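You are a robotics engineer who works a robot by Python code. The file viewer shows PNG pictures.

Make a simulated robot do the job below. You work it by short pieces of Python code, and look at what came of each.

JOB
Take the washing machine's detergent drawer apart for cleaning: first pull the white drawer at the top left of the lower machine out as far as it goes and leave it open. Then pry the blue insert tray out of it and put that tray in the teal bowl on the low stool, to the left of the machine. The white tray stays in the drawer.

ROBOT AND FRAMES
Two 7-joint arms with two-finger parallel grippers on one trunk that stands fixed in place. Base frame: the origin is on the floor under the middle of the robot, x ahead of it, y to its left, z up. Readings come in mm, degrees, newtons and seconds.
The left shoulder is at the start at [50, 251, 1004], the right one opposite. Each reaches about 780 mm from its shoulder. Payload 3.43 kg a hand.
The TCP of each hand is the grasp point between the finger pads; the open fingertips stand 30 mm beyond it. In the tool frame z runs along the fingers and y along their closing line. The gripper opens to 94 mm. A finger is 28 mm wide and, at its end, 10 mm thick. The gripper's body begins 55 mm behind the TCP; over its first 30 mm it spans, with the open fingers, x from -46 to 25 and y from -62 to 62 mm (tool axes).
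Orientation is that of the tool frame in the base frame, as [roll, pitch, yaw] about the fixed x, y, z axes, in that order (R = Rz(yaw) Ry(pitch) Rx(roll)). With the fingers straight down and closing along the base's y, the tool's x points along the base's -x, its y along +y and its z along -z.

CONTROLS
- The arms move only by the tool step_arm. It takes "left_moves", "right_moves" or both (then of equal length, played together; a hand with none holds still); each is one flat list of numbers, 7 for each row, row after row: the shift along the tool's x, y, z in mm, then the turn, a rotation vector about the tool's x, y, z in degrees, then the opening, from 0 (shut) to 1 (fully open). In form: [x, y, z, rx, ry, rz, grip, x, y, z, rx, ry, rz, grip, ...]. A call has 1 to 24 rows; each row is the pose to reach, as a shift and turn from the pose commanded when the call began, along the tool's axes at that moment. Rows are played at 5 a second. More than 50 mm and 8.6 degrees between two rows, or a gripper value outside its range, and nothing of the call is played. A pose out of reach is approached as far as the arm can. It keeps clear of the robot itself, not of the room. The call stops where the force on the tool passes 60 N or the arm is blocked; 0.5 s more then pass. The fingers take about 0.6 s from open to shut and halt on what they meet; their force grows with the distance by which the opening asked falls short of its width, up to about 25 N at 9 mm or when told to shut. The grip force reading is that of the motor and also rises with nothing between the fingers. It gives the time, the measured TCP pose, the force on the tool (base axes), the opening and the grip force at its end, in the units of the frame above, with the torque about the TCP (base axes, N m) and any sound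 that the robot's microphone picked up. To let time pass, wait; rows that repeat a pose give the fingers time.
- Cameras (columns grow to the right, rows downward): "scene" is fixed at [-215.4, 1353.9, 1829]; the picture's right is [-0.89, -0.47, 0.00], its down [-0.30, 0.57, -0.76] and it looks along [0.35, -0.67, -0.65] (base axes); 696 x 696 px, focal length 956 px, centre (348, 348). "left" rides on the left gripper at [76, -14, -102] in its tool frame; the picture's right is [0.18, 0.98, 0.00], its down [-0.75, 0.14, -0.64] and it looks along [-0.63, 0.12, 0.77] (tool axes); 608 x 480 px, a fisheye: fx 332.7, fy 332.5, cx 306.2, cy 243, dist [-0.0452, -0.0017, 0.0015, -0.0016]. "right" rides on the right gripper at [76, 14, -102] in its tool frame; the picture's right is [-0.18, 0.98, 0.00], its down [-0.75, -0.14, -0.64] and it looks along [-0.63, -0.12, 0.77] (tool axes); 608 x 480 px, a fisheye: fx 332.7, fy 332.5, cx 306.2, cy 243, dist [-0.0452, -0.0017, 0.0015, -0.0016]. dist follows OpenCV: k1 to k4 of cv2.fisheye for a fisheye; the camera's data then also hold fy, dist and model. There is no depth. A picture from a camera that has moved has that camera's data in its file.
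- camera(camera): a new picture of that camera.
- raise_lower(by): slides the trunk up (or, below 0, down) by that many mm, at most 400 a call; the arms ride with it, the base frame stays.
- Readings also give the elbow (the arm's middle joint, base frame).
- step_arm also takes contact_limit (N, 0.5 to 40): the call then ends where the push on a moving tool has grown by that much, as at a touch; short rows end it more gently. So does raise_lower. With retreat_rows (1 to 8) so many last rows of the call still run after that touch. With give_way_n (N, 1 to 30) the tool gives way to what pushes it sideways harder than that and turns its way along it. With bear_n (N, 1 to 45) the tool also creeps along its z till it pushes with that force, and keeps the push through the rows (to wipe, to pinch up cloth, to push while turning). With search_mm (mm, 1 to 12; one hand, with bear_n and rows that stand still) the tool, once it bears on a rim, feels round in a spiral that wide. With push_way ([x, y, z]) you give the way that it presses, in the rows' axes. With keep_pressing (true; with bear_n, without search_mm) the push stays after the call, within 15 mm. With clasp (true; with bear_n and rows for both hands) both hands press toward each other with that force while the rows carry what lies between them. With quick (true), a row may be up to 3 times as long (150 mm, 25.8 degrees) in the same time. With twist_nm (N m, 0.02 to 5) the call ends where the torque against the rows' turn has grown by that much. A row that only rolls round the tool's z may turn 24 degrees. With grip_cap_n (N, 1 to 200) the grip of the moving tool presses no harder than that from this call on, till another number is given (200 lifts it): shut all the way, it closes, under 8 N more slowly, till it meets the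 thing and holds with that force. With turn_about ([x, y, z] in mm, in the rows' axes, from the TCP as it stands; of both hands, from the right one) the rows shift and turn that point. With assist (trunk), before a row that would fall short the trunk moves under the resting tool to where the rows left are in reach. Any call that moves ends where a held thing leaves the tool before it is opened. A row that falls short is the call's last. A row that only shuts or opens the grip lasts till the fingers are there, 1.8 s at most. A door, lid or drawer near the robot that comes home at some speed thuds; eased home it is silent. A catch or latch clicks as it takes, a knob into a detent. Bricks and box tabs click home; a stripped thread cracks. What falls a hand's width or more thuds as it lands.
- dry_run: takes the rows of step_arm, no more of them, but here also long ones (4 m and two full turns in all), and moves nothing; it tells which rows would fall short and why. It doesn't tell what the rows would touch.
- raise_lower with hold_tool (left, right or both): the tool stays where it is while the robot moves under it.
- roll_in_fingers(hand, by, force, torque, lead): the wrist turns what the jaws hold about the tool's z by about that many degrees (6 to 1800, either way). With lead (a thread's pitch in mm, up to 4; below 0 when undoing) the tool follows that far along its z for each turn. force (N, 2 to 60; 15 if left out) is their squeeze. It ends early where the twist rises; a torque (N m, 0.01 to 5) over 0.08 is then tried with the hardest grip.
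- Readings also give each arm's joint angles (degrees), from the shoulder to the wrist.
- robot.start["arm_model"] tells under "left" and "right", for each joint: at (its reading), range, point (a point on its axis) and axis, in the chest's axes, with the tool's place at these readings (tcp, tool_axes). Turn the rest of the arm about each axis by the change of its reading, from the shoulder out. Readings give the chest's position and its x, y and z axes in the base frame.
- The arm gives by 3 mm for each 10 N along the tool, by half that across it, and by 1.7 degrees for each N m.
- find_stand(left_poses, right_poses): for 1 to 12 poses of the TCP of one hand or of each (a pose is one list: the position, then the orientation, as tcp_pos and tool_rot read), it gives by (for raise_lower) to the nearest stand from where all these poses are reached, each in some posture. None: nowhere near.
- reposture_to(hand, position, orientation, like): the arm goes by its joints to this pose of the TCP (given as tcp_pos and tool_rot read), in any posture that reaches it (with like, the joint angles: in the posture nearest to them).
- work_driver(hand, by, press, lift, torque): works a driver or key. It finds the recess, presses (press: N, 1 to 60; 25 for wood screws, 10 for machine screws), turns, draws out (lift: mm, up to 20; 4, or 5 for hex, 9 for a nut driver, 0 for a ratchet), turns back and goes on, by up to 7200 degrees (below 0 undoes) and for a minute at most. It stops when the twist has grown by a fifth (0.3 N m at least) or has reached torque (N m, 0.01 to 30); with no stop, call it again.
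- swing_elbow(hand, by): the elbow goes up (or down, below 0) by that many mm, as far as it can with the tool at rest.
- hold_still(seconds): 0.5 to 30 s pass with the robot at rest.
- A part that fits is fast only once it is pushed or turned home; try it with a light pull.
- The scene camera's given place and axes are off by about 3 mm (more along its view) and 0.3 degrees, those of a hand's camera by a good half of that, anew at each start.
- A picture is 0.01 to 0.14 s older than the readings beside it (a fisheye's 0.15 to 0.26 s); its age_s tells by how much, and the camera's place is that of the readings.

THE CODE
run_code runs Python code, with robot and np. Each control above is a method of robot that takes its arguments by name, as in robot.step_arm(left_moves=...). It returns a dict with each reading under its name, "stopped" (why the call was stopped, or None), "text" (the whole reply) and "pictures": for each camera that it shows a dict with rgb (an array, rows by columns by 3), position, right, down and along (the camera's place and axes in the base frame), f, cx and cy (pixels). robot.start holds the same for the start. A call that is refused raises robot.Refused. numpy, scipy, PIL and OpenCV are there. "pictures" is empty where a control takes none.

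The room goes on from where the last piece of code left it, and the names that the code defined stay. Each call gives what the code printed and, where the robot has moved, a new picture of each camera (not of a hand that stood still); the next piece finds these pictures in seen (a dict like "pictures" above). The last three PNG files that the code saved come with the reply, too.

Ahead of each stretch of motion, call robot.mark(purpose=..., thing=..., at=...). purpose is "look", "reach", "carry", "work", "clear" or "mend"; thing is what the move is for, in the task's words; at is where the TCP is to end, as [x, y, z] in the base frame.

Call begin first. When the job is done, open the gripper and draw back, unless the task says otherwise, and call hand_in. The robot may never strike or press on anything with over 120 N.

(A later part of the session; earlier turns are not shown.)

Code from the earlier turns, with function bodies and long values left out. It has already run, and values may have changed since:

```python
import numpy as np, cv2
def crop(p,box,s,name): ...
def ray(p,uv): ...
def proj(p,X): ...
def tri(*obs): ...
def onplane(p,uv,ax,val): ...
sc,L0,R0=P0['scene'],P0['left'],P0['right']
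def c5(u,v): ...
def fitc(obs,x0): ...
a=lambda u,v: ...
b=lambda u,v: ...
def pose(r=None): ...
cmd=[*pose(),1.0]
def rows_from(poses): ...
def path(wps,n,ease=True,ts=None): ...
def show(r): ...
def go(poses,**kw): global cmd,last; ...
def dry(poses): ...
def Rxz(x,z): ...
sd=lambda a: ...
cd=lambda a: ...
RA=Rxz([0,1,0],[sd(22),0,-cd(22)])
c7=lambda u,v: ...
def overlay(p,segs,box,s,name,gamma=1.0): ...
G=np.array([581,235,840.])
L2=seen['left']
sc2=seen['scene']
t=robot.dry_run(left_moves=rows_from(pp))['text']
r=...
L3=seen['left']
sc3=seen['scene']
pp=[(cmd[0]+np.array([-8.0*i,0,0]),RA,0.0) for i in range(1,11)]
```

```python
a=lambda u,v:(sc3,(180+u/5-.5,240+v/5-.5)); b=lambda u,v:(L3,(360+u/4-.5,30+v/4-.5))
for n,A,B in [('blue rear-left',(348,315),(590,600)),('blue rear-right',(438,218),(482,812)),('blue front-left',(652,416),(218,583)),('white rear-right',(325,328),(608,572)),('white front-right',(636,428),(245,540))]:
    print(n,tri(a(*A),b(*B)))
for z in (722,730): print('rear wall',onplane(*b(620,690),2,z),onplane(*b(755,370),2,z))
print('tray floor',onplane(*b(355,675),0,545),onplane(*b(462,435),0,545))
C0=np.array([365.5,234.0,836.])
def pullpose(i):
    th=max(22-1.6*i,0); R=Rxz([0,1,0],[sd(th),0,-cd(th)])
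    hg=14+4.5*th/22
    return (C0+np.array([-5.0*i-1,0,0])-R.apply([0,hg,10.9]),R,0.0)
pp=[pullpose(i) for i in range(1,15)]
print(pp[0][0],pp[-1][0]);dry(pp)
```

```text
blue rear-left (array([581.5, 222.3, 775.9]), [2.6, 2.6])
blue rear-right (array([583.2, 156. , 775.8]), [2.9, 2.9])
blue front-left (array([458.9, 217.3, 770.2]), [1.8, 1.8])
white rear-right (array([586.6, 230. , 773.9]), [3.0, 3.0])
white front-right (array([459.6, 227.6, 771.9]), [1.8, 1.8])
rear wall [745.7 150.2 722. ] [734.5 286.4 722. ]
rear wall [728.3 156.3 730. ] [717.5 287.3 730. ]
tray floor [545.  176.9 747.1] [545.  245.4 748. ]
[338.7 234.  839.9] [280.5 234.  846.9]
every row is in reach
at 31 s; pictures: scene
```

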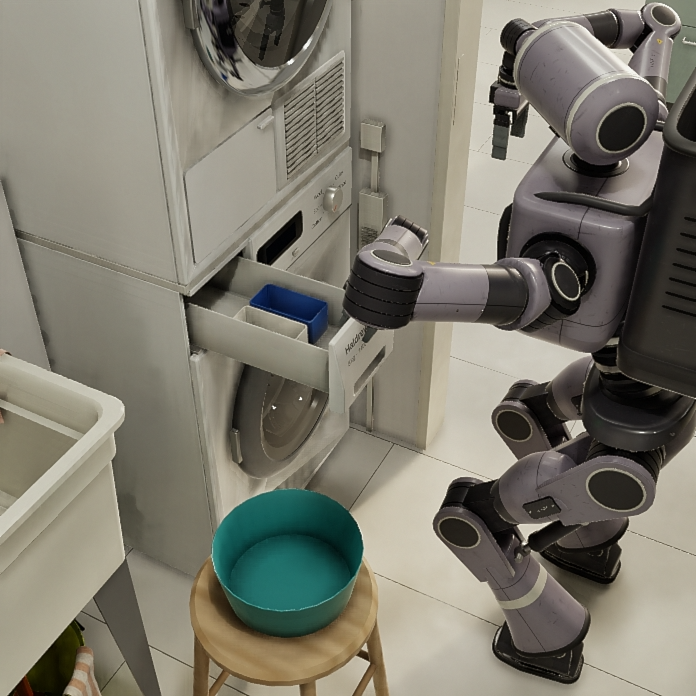

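```python
robot.mark(purpose="work",thing="white detergent drawer",at=[281.,234.,847.])
r=go(pp,contact_limit=14)
```

```text
time_s: 32.0
left_tcp_pos: [338.9, 234.0, 842.8]
left_tool_rot: [162.9, -0.1, 90.1]
left_force: [2.7, 3.1, -1.6]
left_moment: [-0.08, 0.48, -0.09]
left_finger_gap: 32.6
left_grip_force: 14.1
left_joint angles: [-44.8, 125.0, 45.4, 140.7, 83.8, -64.7, -8.9]
left_elbow: [186.7, 483.6, 1122.7]
left joints allow a turn about the tool's z of: [160.0, -180.0]
trunk travel left (down, up): [-220.0, 211.0]
chest position: [0.5, 0.3, 1005.0]
stopped in row 4 (left hand): the force on the tool changed by as much as was asked; the commanded pose now lies on the row's line, as far along as the tool got
at 32 s; pictures: scene, left
```

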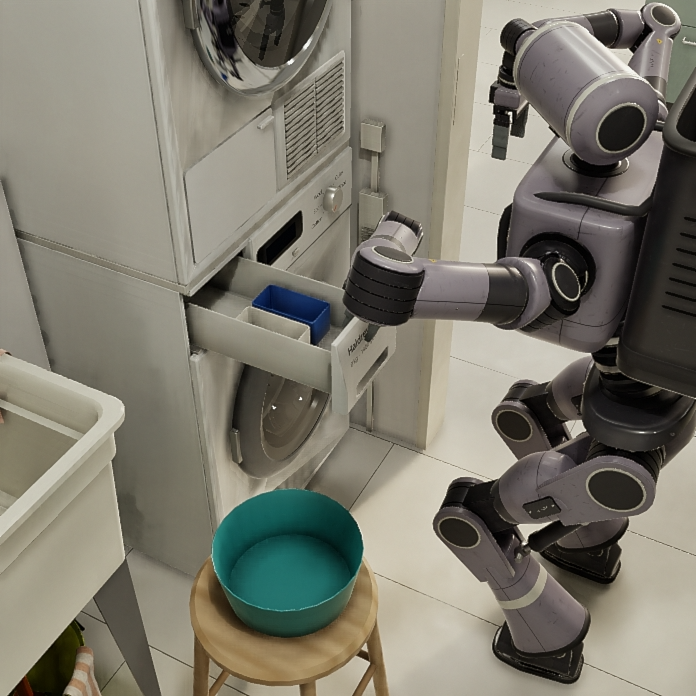

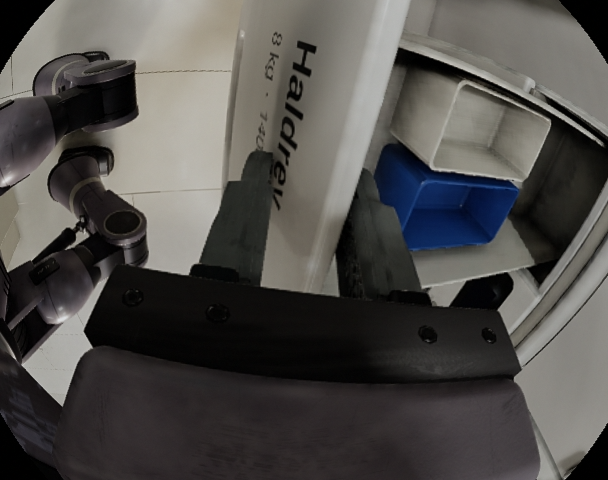

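```python
L4=seen['left'];sc4=seen['scene']
pp=[(cmd[0]+np.array([-3.0*i,0,0]),cmd[1],0.0) for i in range(1,5)]
dry(pp)
robot.mark(purpose="work",thing="white detergent drawer",at=[float(x) for x in pp[-1][0]])
r=go(pp,contact_limit=16)
```

```text
every row is in reach
time_s: 37.0
left_tcp_pos: [338.9, 234.0, 843.3]
left_tool_rot: [162.9, -0.1, 90.0]
left_force: [4.3, 3.5, 0.8]
left_moment: [0.0, 0.68, -0.08]
left_finger_gap: 32.5
left_grip_force: 13.4
left_joint angles: [-44.5, 125.1, 45.2, 140.6, 84.1, -64.6, -9.2]
left_elbow: [186.9, 485.5, 1125.6]
left joints allow a turn about the tool's z of: [160.0, -180.0]
trunk travel left (down, up): [-220.0, 211.0]
chest position: [0.4, 0.3, 1005.1]
stopped in row 4 (left hand): the force on the tool changed by as much as was asked; the commanded pose now lies on the row's line, as far along as the tool got
at 37 s; pictures: scene
```

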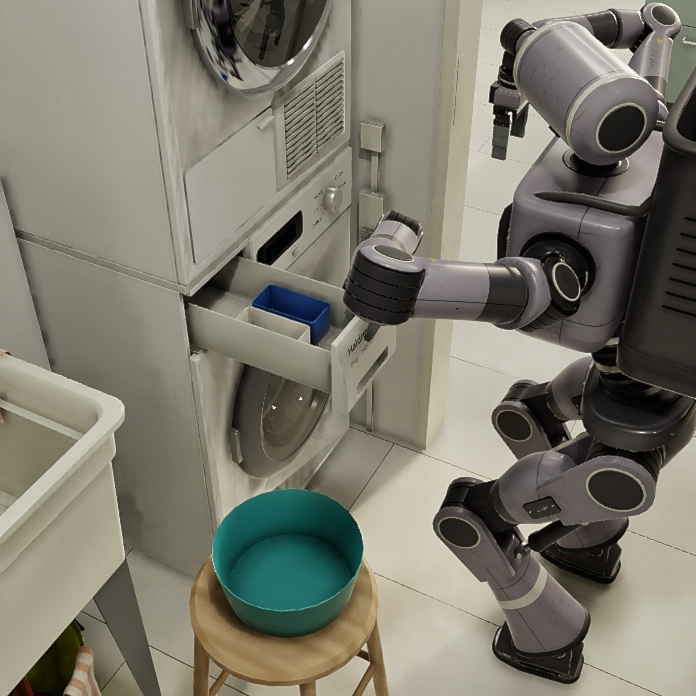

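```python
RV=Rxz([0,1,0],[0,0,-1])
p0,Rc,_=cmd
robot.mark(purpose="clear",thing="white detergent drawer",at=[float(p0[0]),float(p0[1]),float(p0[2])])
r=go([(p0,Rc,0.47)])
pp=path([(p0+[1,-3,42],Rc,0.47),(np.array([395,212,895.]),Rxz([0,1,0],[sd(8),0,-cd(8)]),0.45),(np.array([448,189,845.]),RV,0.40)],11)
t=robot.dry_run(left_moves=rows_from(pp))['text'];print(t)
if 'every row' in t:
    robot.mark(purpose="reach",thing="blue insert tray",at=[450.,188.,775.])
    r=go(pp)
```

```text
time_s: 38.5
left_tcp_pos: [338.6, 233.7, 843.3]
left_tool_rot: [162.9, -0.2, 90.0]
left_force: [0.9, 0.9, -0.4]
left_mean force: [0.56, 0.2, 0.03]
left_moment: [0.04, 0.02, 0.0]
left_finger_gap: 44.6
left_grip_force: 0.1
left_joint angles: [-44.4, 125.2, 45.1, 140.7, 84.0, -64.5, -9.1]
left_elbow: [186.9, 485.5, 1125.6]
left joints allow a turn about the tool's z of: [160.0, -180.0]
trunk travel left (down, up): [-220.0, 211.0]
chest position: [0.2, 0.1, 1005.1]
every row is in reach
time_s: 41.3
left_tcp_pos: [447.8, 188.3, 844.7]
left_tool_rot: [179.2, 0.0, 90.1]
left_force: [-0.7, 0.1, -0.2]
left_moment: [0.05, 0.01, -0.01]
left_finger_gap: 38.6
left_grip_force: 0.1
left_joint angles: [-58.7, 146.6, 53.8, 101.4, 112.8, -68.7, -34.4]
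left_elbow: [276.5, 398.9, 1128.8]
left joints allow a turn about the tool's z of: [140.0, -200.0]
trunk travel left (down, up): [-220.0, 211.0]
chest position: [-0.0, -0.5, 1005.8]
at 41 s; pictures: scene, left
```

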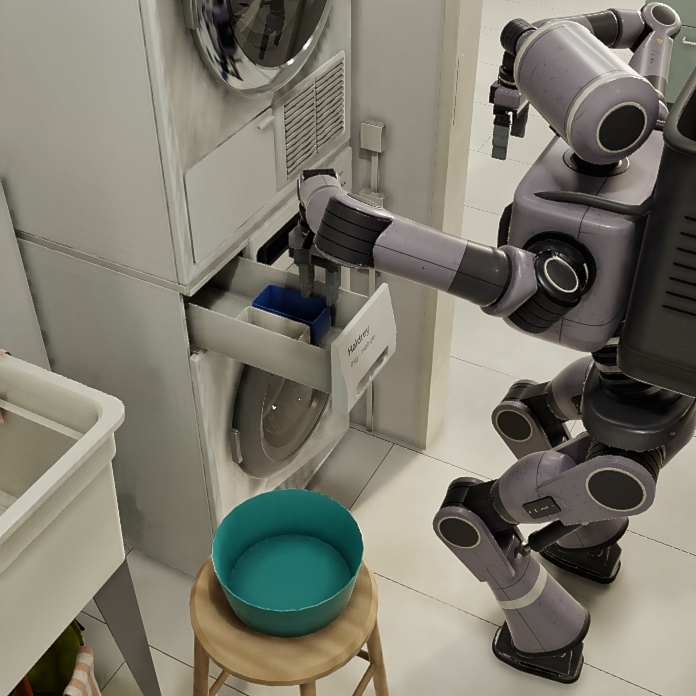

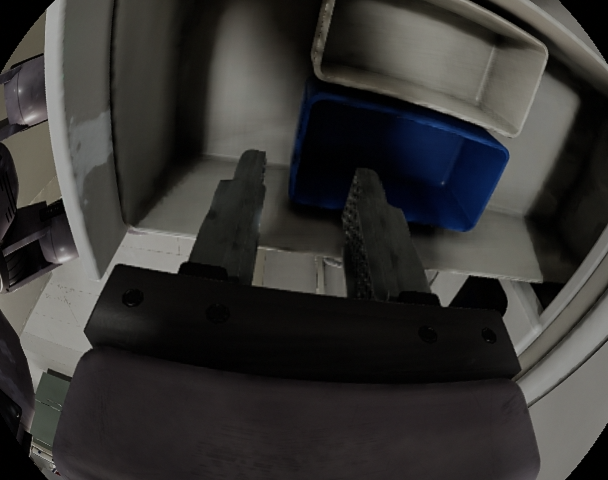

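```python
L5=seen['left'];sc5=seen['scene']
overlay(L5,[],(270,30,570,300),3.5,'a.png',0.55)
overlay(L4,[],(360,30,608,300),4,'b.png',0.6)
```

```text
at 41 s; pictures: a.png, b.png
```

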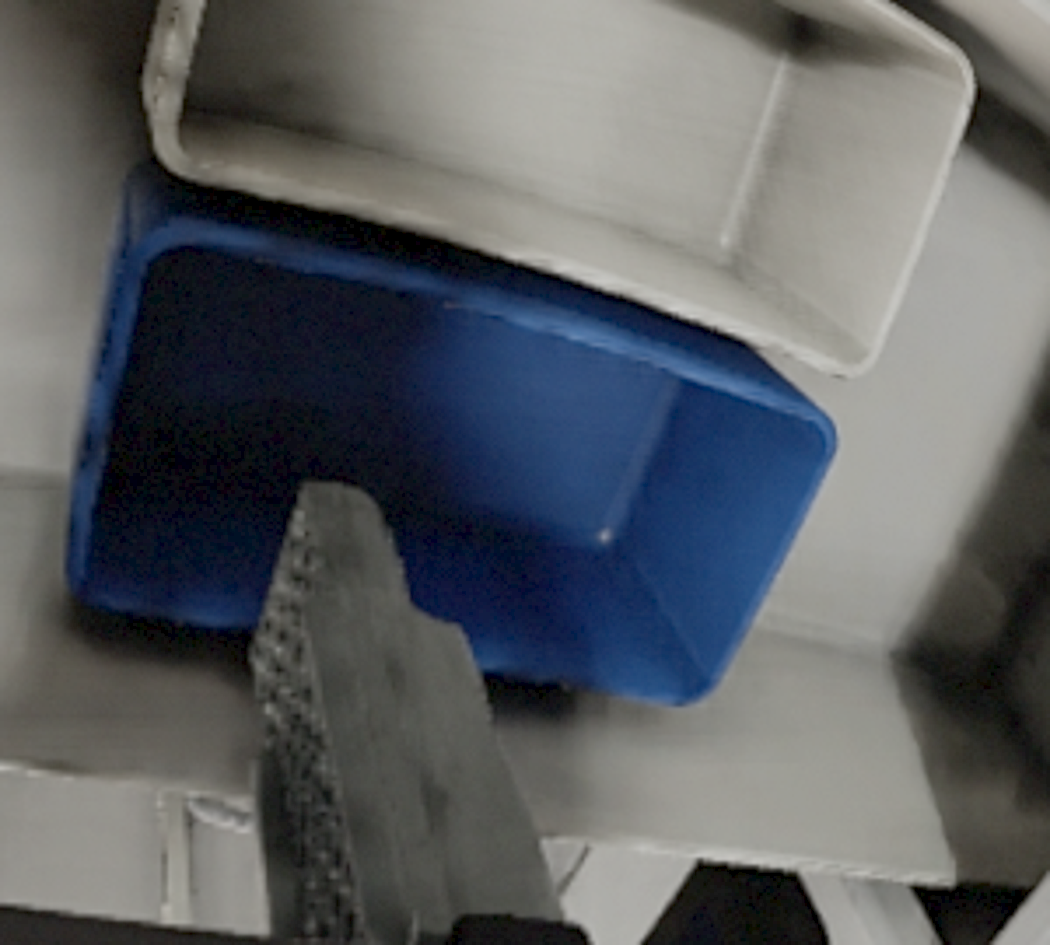

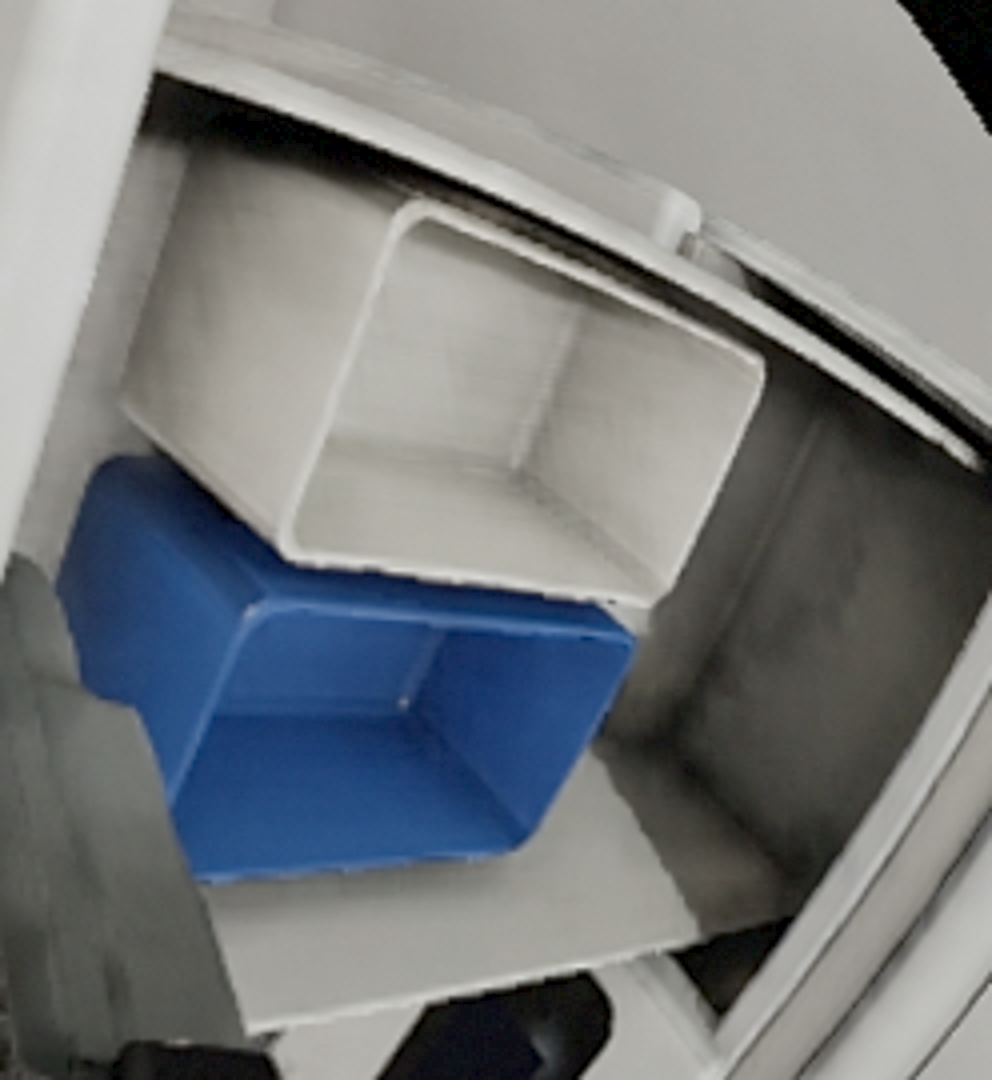

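```python
a=lambda u,v:(L5,(270+u/3.5-.5,30+v/3.5-.5)); b=lambda u,v:(L4,(360+u/4-.5,30+v/4-.5))
for n,A,B in [('blue rear-left',(832,425),(634,638)),('blue rear-right',(700,700),(524,847)),('blue front-left',(148,240),(252,612)),('white rear-right',(865,372),(660,603)),('white front-right',(168,165),(287,552)),('floor corner',(605,537),(403,703))]:
    print(n,tri(a(*A),b(*B)))
print('sc',tri((sc5,(252,303)),a(832,425)),tri((sc5,(312.5,324)),a(148,240)),tri((sc5,(330,303.5)),a(75,595)))
for z in (775,785,795):
    print(z,[onplane(*a(*uv),2,z) for uv in [(128,290),(80,540),(300,255),(200,620),(770,580)]])
for z in (805,815):print([onplane(*a(*uv),2,z) for uv in [(20,765),(750,865)]], onplane(*b(500,982),2,z))
```

```text
blue rear-left (array([570.7, 222.1, 780.6]), [0.7, 0.7])
blue rear-right (array([569.6, 159.9, 782.8]), [0.5, 0.5])
blue front-left (array([446.1, 220.7, 781.4]), [0.2, 0.2])
white rear-right (array([571.1, 233.9, 782.6]), [0.1, 0.1])
white front-right (array([446.6, 233.4, 783.2]), [0.7, 0.7])
floor corner (array([566.4, 164.1, 727.8]), [0.6, 0.6])
sc (array([578.1, 219.1, 770.9]), [0.4, 0.4]) (array([449. , 219.2, 770.6]), [2.7, 2.7]) (array([448.1, 156.5, 775.2]), [2.9, 2.9])
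775 [array([445.1, 210.2, 775. ]), array([445.4, 164.8, 775. ]), array([469.4, 221.2, 775. ]), array([469. , 152.4, 775. ]), array([577.8, 185.2, 775. ])]
785 [array([444.4, 213.3, 785. ]), array([444.7, 170.5, 785. ]), array([467.3, 223.6, 785. ]), array([466.9, 158.8, 785. ]), array([569.3, 189.7, 785. ])]
795 [array([443.7, 216.3, 795. ]), array([443.9, 176.2, 795. ]), array([465.1, 226.1, 795. ]), array([464.8, 165.3, 795. ]), array([560.9, 194.3, 795. ])]
[array([440.4, 139.2, 805. ]), array([586. , 137.3, 805. ])] [557.  136.6 805. ]
[array([439.9, 147.9, 815. ]), array([575.1, 146.2, 815. ])] [536.8 150.  815. ]
at 41 s; pictures: none, as the robot has not moved
```

```python
GT=np.array([444.8,190.3,775.])
pp=path([(GT,RV,0.27)],6)
t=robot.dry_run(left_moves=rows_from(pp))['text'];print(t)
if 'every row' in t:
    robot.mark(purpose="reach",thing="blue insert tray",at=[float(x) for x in GT])
    r=go(pp)
```

```text
every row is in reach
time_s: 46.4
left_tcp_pos: [446.5, 189.0, 779.3]
left_tool_rot: [179.2, 0.1, 90.1]
left_force: [-0.1, 0.6, -0.5]
left_moment: [0.02, -0.01, -0.01]
left_finger_gap: 25.6
left_grip_force: 0.0
left_joint angles: [-66.7, 146.8, 52.1, 101.9, 105.2, -62.5, -31.3]
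left_elbow: [291.8, 399.7, 1097.3]
left hand out of reach, approached as far as the arm can: row 6 (row 6: joint 1, 2 at its end (1 is at the shoulder); short by 5.0 mm and 0.0 degrees)
left joints allow a turn about the tool's z of: [140.0, -200.0]
trunk travel left (down, up): [-220.0, 211.0]
chest position: [-0.2, -1.0, 1005.7]
at 46 s; pictures: scene, left
```

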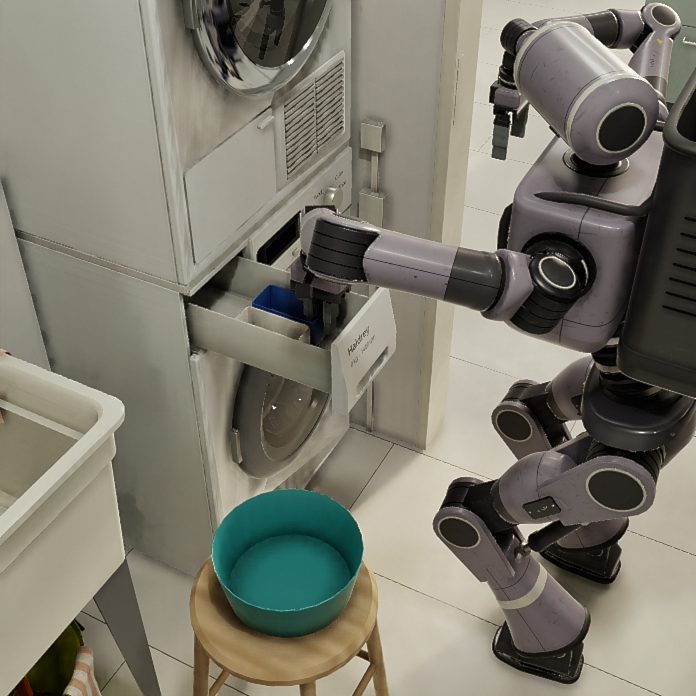

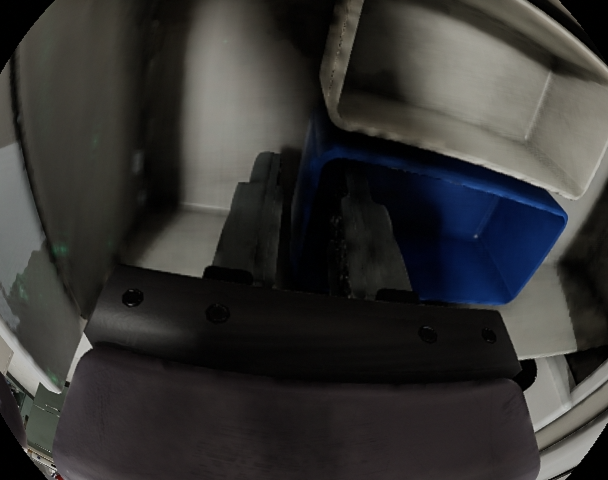

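```python
L6=seen['left']
print(onplane(L6,(315,180),2,781),onplane(L6,(299,260),2,781))
cmd=[pose()[0],RV,0.27]
p=cmd[0]+[-1.5,0,0.5]
robot.mark(purpose="reach",thing="blue insert tray",at=[float(x) for x in p])
r=go([(p,RV,0.2),(p,RV,0.0)],grip_cap_n=200)
```

```text
[445.1 210.7 781. ] [446.1 172.7 781. ]
time_s: 47.2
left_tcp_pos: [445.0, 189.7, 780.4]
left_tool_rot: [179.2, 0.1, 90.1]
left_force: [-1.0, -1.1, 0.6]
left_moment: [0.0, -0.03, 0.01]
left_finger_gap: 6.5
left_grip_force: 25.4
left_joint angles: [-66.5, 146.6, 52.0, 102.3, 105.1, -62.4, -31.1]
left_elbow: [287.0, 401.5, 1096.3]
left joints allow a turn about the tool's z of: [140.0, -200.0]
trunk travel left (down, up): [-220.0, 211.0]
chest position: [-0.2, -1.0, 1005.7]
at 47 s; pictures: scene, left
```

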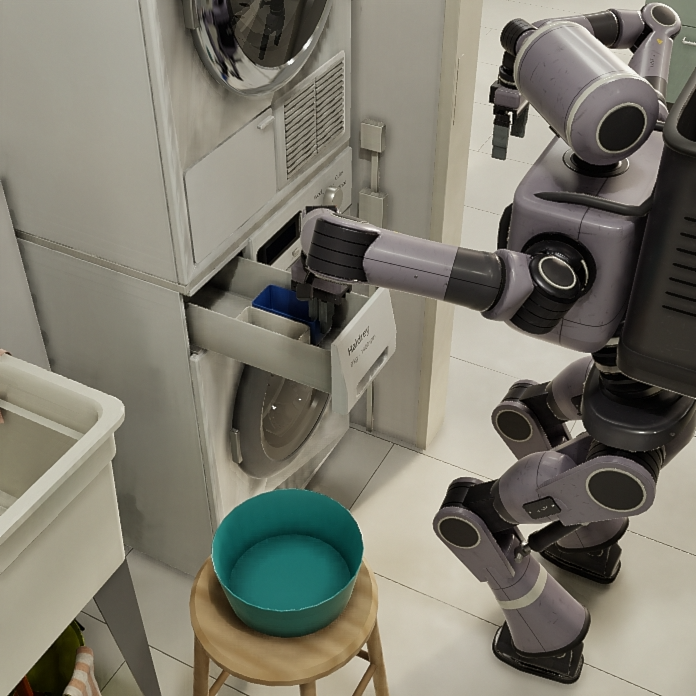

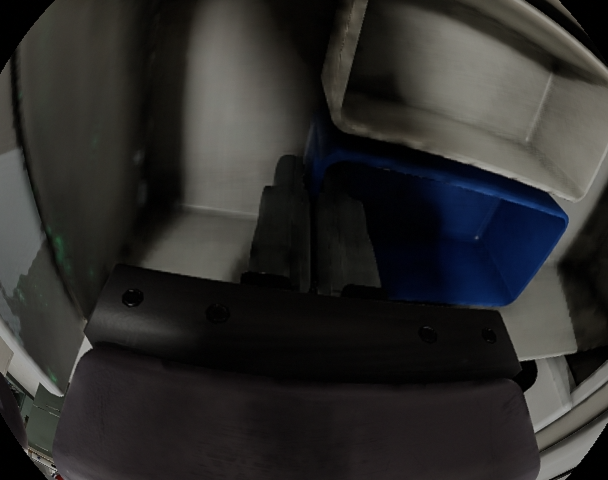

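```python
L7=seen['left'];sc7=seen['scene']
p0=cmd[0].copy(); Cp=p0+[0,0,-18]
def pry(i):
    th=-0.4*i; R=Rxz([0,1,0],[sd(th),0,-cd(th)])
    return (Cp+[-0.15*i,0,4.0*i]-R.apply([0,0,18]),R,0.0)
pp=[pry(i) for i in range(1,7)]
robot.mark(purpose="work",thing="blue insert tray",at=[float(x) for x in pp[-1][0]])
r=go(pp,contact_limit=30)
```

```text
time_s: 48.9
left_tcp_pos: [442.2, 190.7, 805.3]
left_tool_rot: [-179.1, 0.4, 90.2]
left_force: [0.7, -0.2, -0.1]
left_moment: [-0.01, 0.01, -0.03]
left_finger_gap: 6.4
left_grip_force: 24.7
left_joint angles: [-64.1, 145.9, 53.6, 101.6, 109.4, -66.4, -33.5]
left_elbow: [286.0, 408.9, 1106.0]
left joints allow a turn about the tool's z of: [140.0, -200.0]
trunk travel left (down, up): [-220.0, 211.0]
chest position: [-0.3, -1.0, 1005.7]
at 49 s; pictures: scene, left
```

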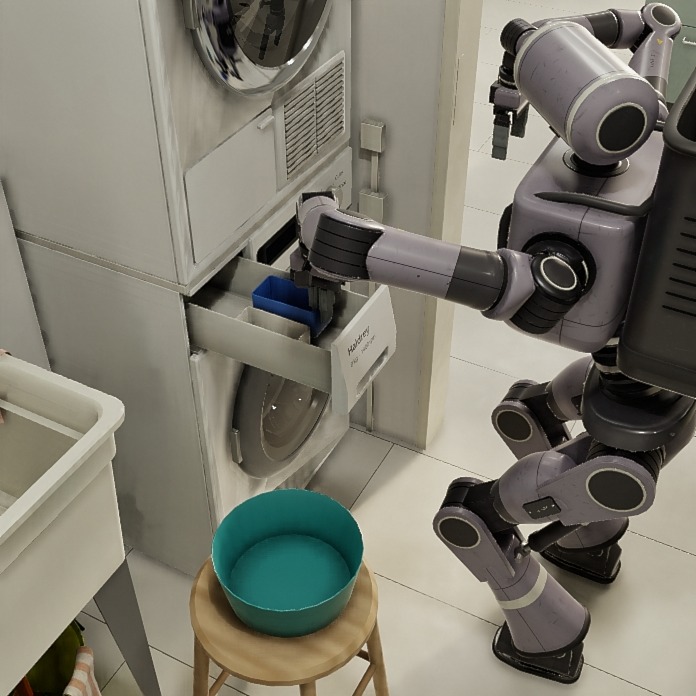

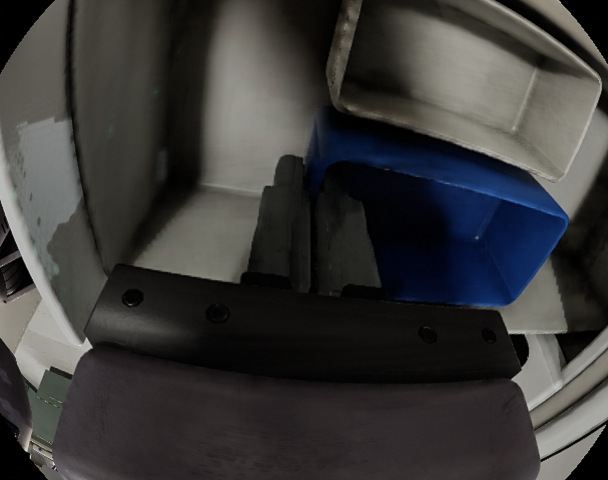

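```python
print('sink low corner',tri((sc,(123,560)),(L0,(392,208))))
for z in (800,850,900): print(onplane(sc,(124,405),2,z))
B=np.array([286,522,640.])
wps=[(np.array([441,193,875.]),RV,0),(np.array([438,250,912.]),RV,0),(np.array([415,385,905.]),RV,0),(np.array([325,490,820.]),RV,0),(B,RV,0)]
pp=path(wps,22,ts=[0,2.4,4.3,7.3,10.8,15])
for q in pp: print(q[0])
dry(pp+[(np.array([286,522,570.]),RV,0),(np.array([286,522,510.]),RV,0)])
```

```text
sink low corner (array([599.9, 632.9, 486.3]), [1.4, 1.4])
[593.6 563.7 800. ]
[554.3 602.1 850. ]
[515.  640.5 900. ]
[444.2 189.1 817.1]
[443.5 189.5 832.5]
[442.6 190.4 849. ]
[441.6 191.8 865.7]
[440.6 195.9 882.2]
[439.6 216.2 900.5]
[438.3 245.7 911.7]
[435.4 277.8 911.6]
[429.9 317.6 910. ]
[422.2 358.2 907.5]
[412.2 392.3 903.8]
[392.6 423.6 891.3]
[366.3 452.6 870.1]
[341.4 475.7 844.7]
[324.7 490.2 819.4]
[314.3 499.4 793.8]
[305.  507.1 766.3]
[297.6 513.2 738.1]
[292.  517.5 710.2]
[288.5 520.3 683.9]
[286.6 521.6 660.2]
[286. 522. 640.]
every row is in reach
at 53 s; pictures: scene
```

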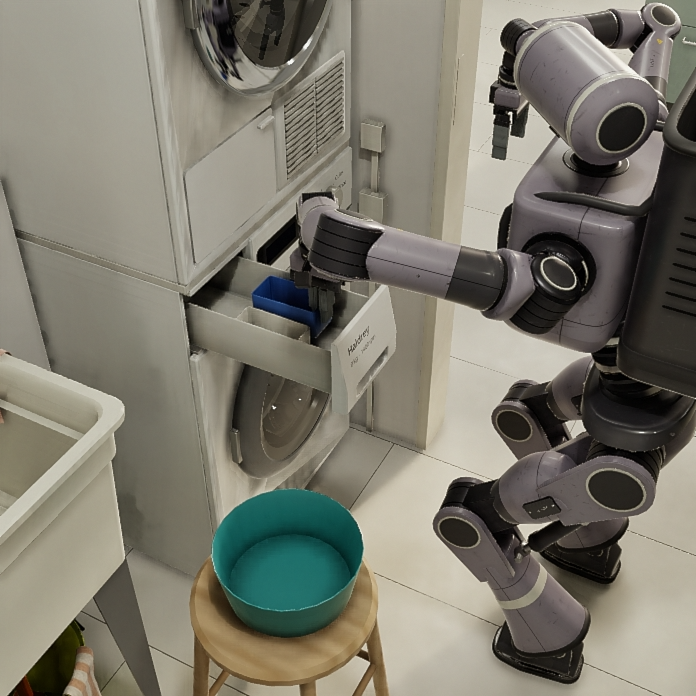

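```python
robot.mark(purpose="carry",thing="blue insert tray",at=[286.,522.,518.])
r=go(pp)
```

```text
time_s: 57.5
left_tcp_pos: [288.7, 522.9, 635.8]
left_tool_rot: [179.2, 0.2, 90.1]
left_force: [0.1, 0.2, -0.2]
left_moment: [0.03, 0.0, -0.01]
left_finger_gap: 6.4
left_grip_force: 25.1
left_joint angles: [-42.3, 77.9, 15.6, 101.3, 74.8, -64.7, -81.3]
left_elbow: [27.2, 546.0, 949.6]
left joints allow a turn about the tool's z of: [90.0, -360.0]
trunk travel left (down, up): [-220.0, 211.0]
chest position: [-0.2, -1.0, 1005.8]
at 58 s; pictures: scene, left
```

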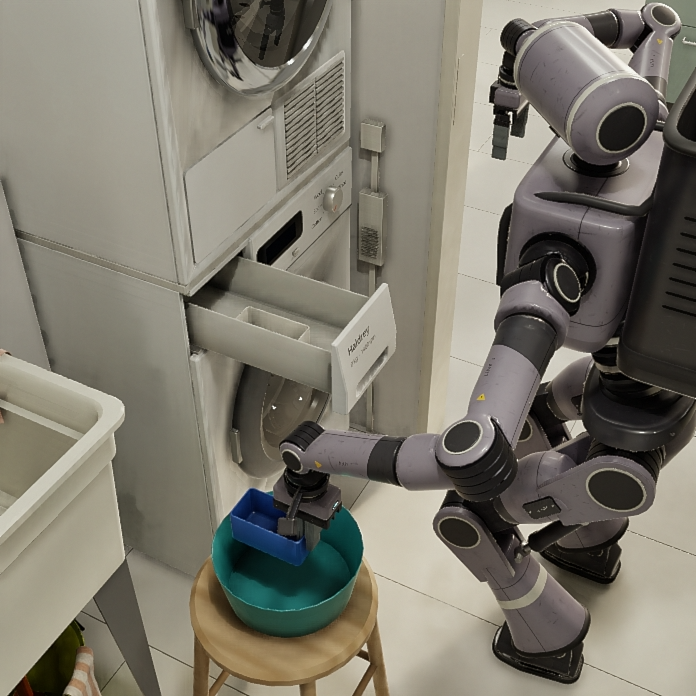

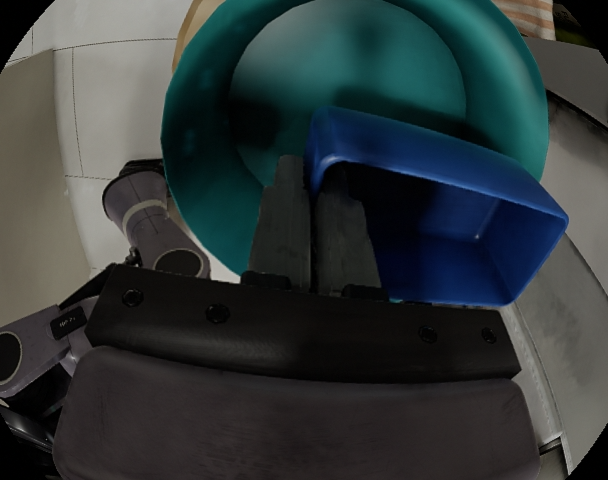

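```python
L8=seen['left']
a=lambda u,v:(sc,(180+u/4-.5,470+v/4-.5)); b=lambda u,v:(L0,(280+u/4-.5,v/4-.5)); c=lambda u,v:(L8,(u,v))
print('rim',fitc([c(161,140),c(173,75),c(225,5),c(195,238),c(548,125),c(520,35),b(100,320),b(410,19),b(728,310),b(410,615)],[330,520,550,120]))
print('bottom',fitc([c(229,105),c(260,33),c(240,155),c(466,105),c(430,27),b(150,270),b(370,65),b(599,280),b(380,491)],[330,520,450,100]))
print(tri((L8,(229,105)),(L8,(229,106)) )[1] if False else '')
```

```text
rim (array([327.9, 519.6, 571.7, 123.8]), np.float64(2.3436409558639753))
bottom (array([328.7, 520.3, 469.4, 104.2]), np.float64(2.414891031479769))
at 58 s; pictures: none, as the robot has not moved
```

```python
cmd=[pose()[0],RV,0.0]
robot.mark(purpose="carry",thing="blue insert tray",at=[283.,520.,524.])
r=go(path([(np.array([283,520,546.]),RV,0)],6))
if not r['stopped'] and abs(r['left_force'][2])<3:
    r=go([(np.array([283,520,546.-4*i]),RV,0) for i in range(1,10)],contact_limit=3)
```

```text
time_s: 59.3
left_tcp_pos: [283.7, 519.7, 548.3]
left_tool_rot: [179.2, 0.3, 90.1]
left_force: [0.2, -1.2, -0.4]
left_moment: [0.03, 0.04, 0.01]
left_finger_gap: 6.4
left_grip_force: 24.9
left_joint angles: [-17.5, 67.7, -13.1, 89.8, 65.8, -59.6, -84.5]
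left_elbow: [32.9, 526.1, 888.7]
left joints allow a turn about the tool's z of: [90.0, -360.0]
trunk travel left (down, up): [-220.0, 211.0]
chest position: [-0.2, -1.0, 1005.8]
time_s: 61.0
left_tcp_pos: [284.1, 519.0, 529.8]
left_tool_rot: [179.2, 0.2, 90.1]
left_force: [0.9, -0.3, 0.4]
left_moment: [0.05, 0.01, 0.01]
left_finger_gap: 6.5
left_grip_force: 24.5
left_joint angles: [-14.6, 64.7, -15.3, 86.5, 63.9, -59.3, -86.2]
left_elbow: [35.3, 517.3, 872.5]
left joints allow a turn about the tool's z of: [90.0, -360.0]
trunk travel left (down, up): [-220.0, 211.0]
chest position: [-0.2, -1.0, 1005.8]
stopped in row 6 (left hand): the force on the tool changed by as much as was asked; the commanded pose now lies on the row's line, as far along as the tool got
at 61 s; pictures: scene, left
```

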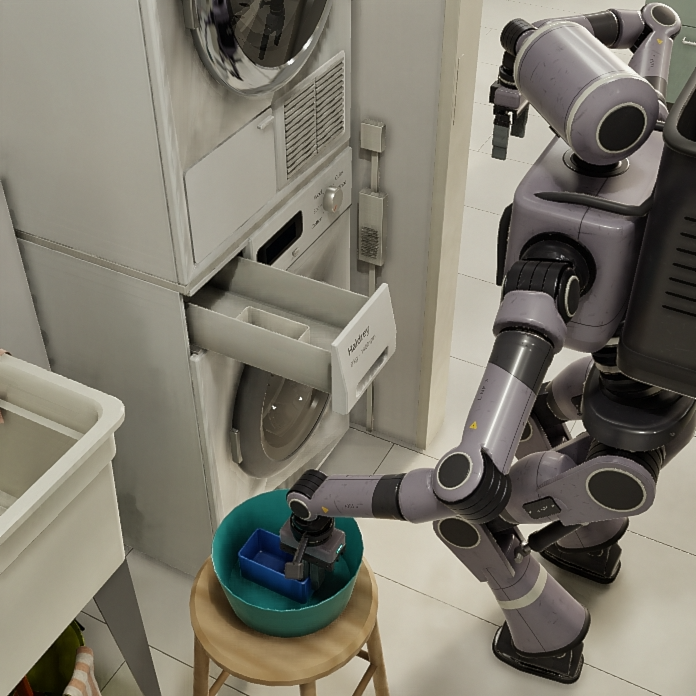

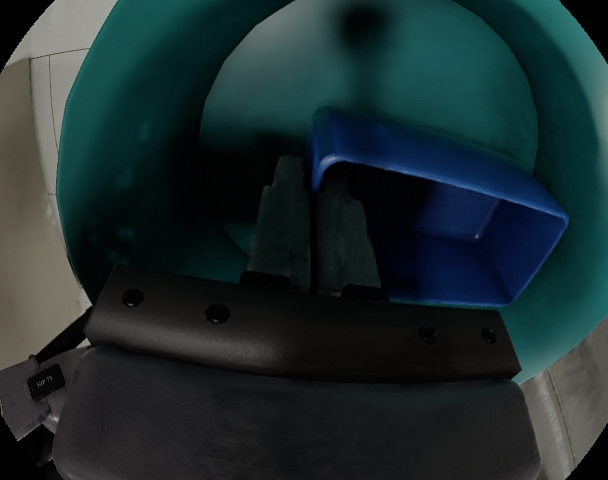

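```python
p0,Rc,_=cmd
E=np.array([275,515,760.])
robot.mark(purpose="clear",thing="blue insert tray",at=[float(x) for x in E])
pp=[(p0,Rc,0.4)]
cmd[2]=0.4
pp+=path([(p0+[0,0,70],Rc,0.4),(E,Rc,1.0)],9)
r=go(pp)
```

```text
time_s: 64.1
left_tcp_pos: [274.5, 512.8, 760.4]
left_tool_rot: [179.1, 0.1, 89.9]
left_force: [0.4, -0.6, 0.1]
left_moment: [0.03, 0.0, -0.03]
left_finger_gap: 93.6
left_grip_force: 0.1
left_joint angles: [-46.7, 67.1, 48.7, 115.1, 75.8, -95.3, -82.9]
left_elbow: [-16.1, 534.7, 925.2]
left joints allow a turn about the tool's z of: [90.0, -260.0]
trunk travel left (down, up): [-220.0, 211.0]
chest position: [-0.2, -1.0, 1005.7]
at 64 s; pictures: scene, left
```

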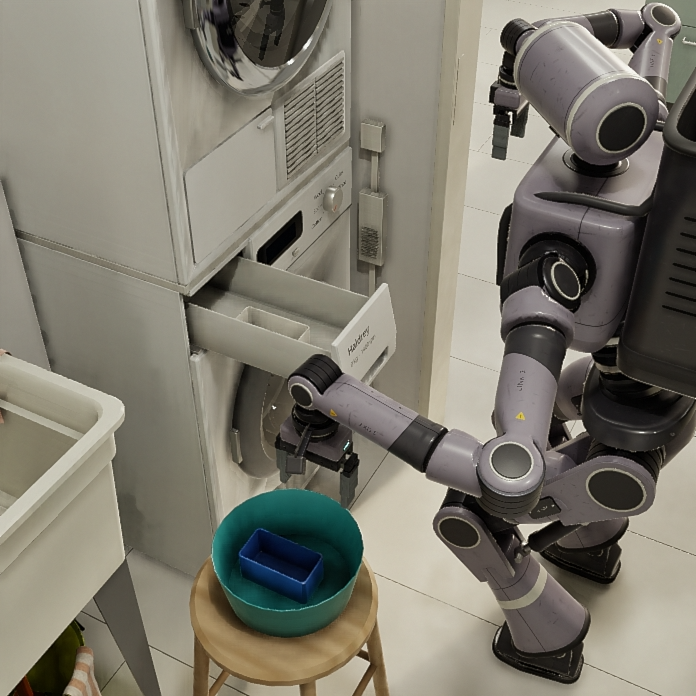

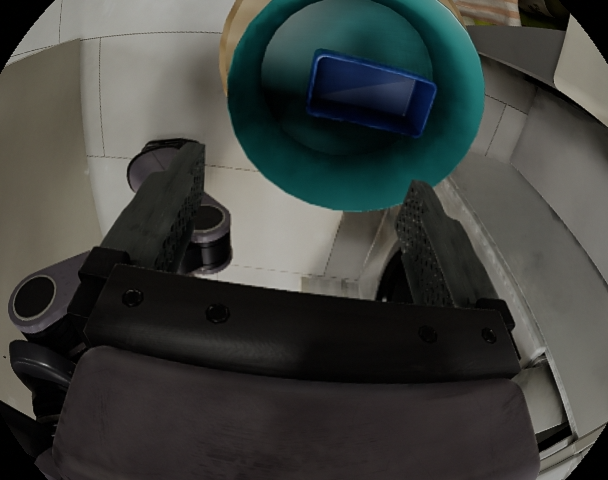

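```python
g=lambda p,b:np.array(p['rgb'],np.float32).mean(2)[b[1]:b[3],b[0]:b[2]].copy()
def sh(p,q,b):
    M=np.eye(2,3,dtype=np.float32)
    cc,M=cv2.findTransformECC(g(p,b),g(q,b),M,cv2.MOTION_TRANSLATION); return round(cc,3),[round(float(x),2) for x in M[:,2]]
print('drawer',sh(sc4,seen['scene'],(322,333,362,353)),'white tray',sh(sc4,seen['scene'],(230,308,262,325)),'bowl',sh(sc,seen['scene'],(200,520,232,630)))
```

```text
drawer (0.888, [1.57, -1.91]) white tray (0.899, [0.12, 0.12]) bowl (0.976, [-0.18, -0.15])
at 64 s; pictures: none, as the robot has not moved
```

```python
print(sh(sc4,seen['scene'],(322,338,342,352)),sh(sc5,seen['scene'],(340,300,400,350)),sh(sc4,sc5,(320,360,360,415)))
```

```text
(0.861, [0.99, -0.97]) (0.942, [-0.25, 0.06]) (0.92, [-0.18, 0.11])
at 64 s; pictures: none, as the robot has not moved
```

Request:
hand_in()

```text
Handed in.
```

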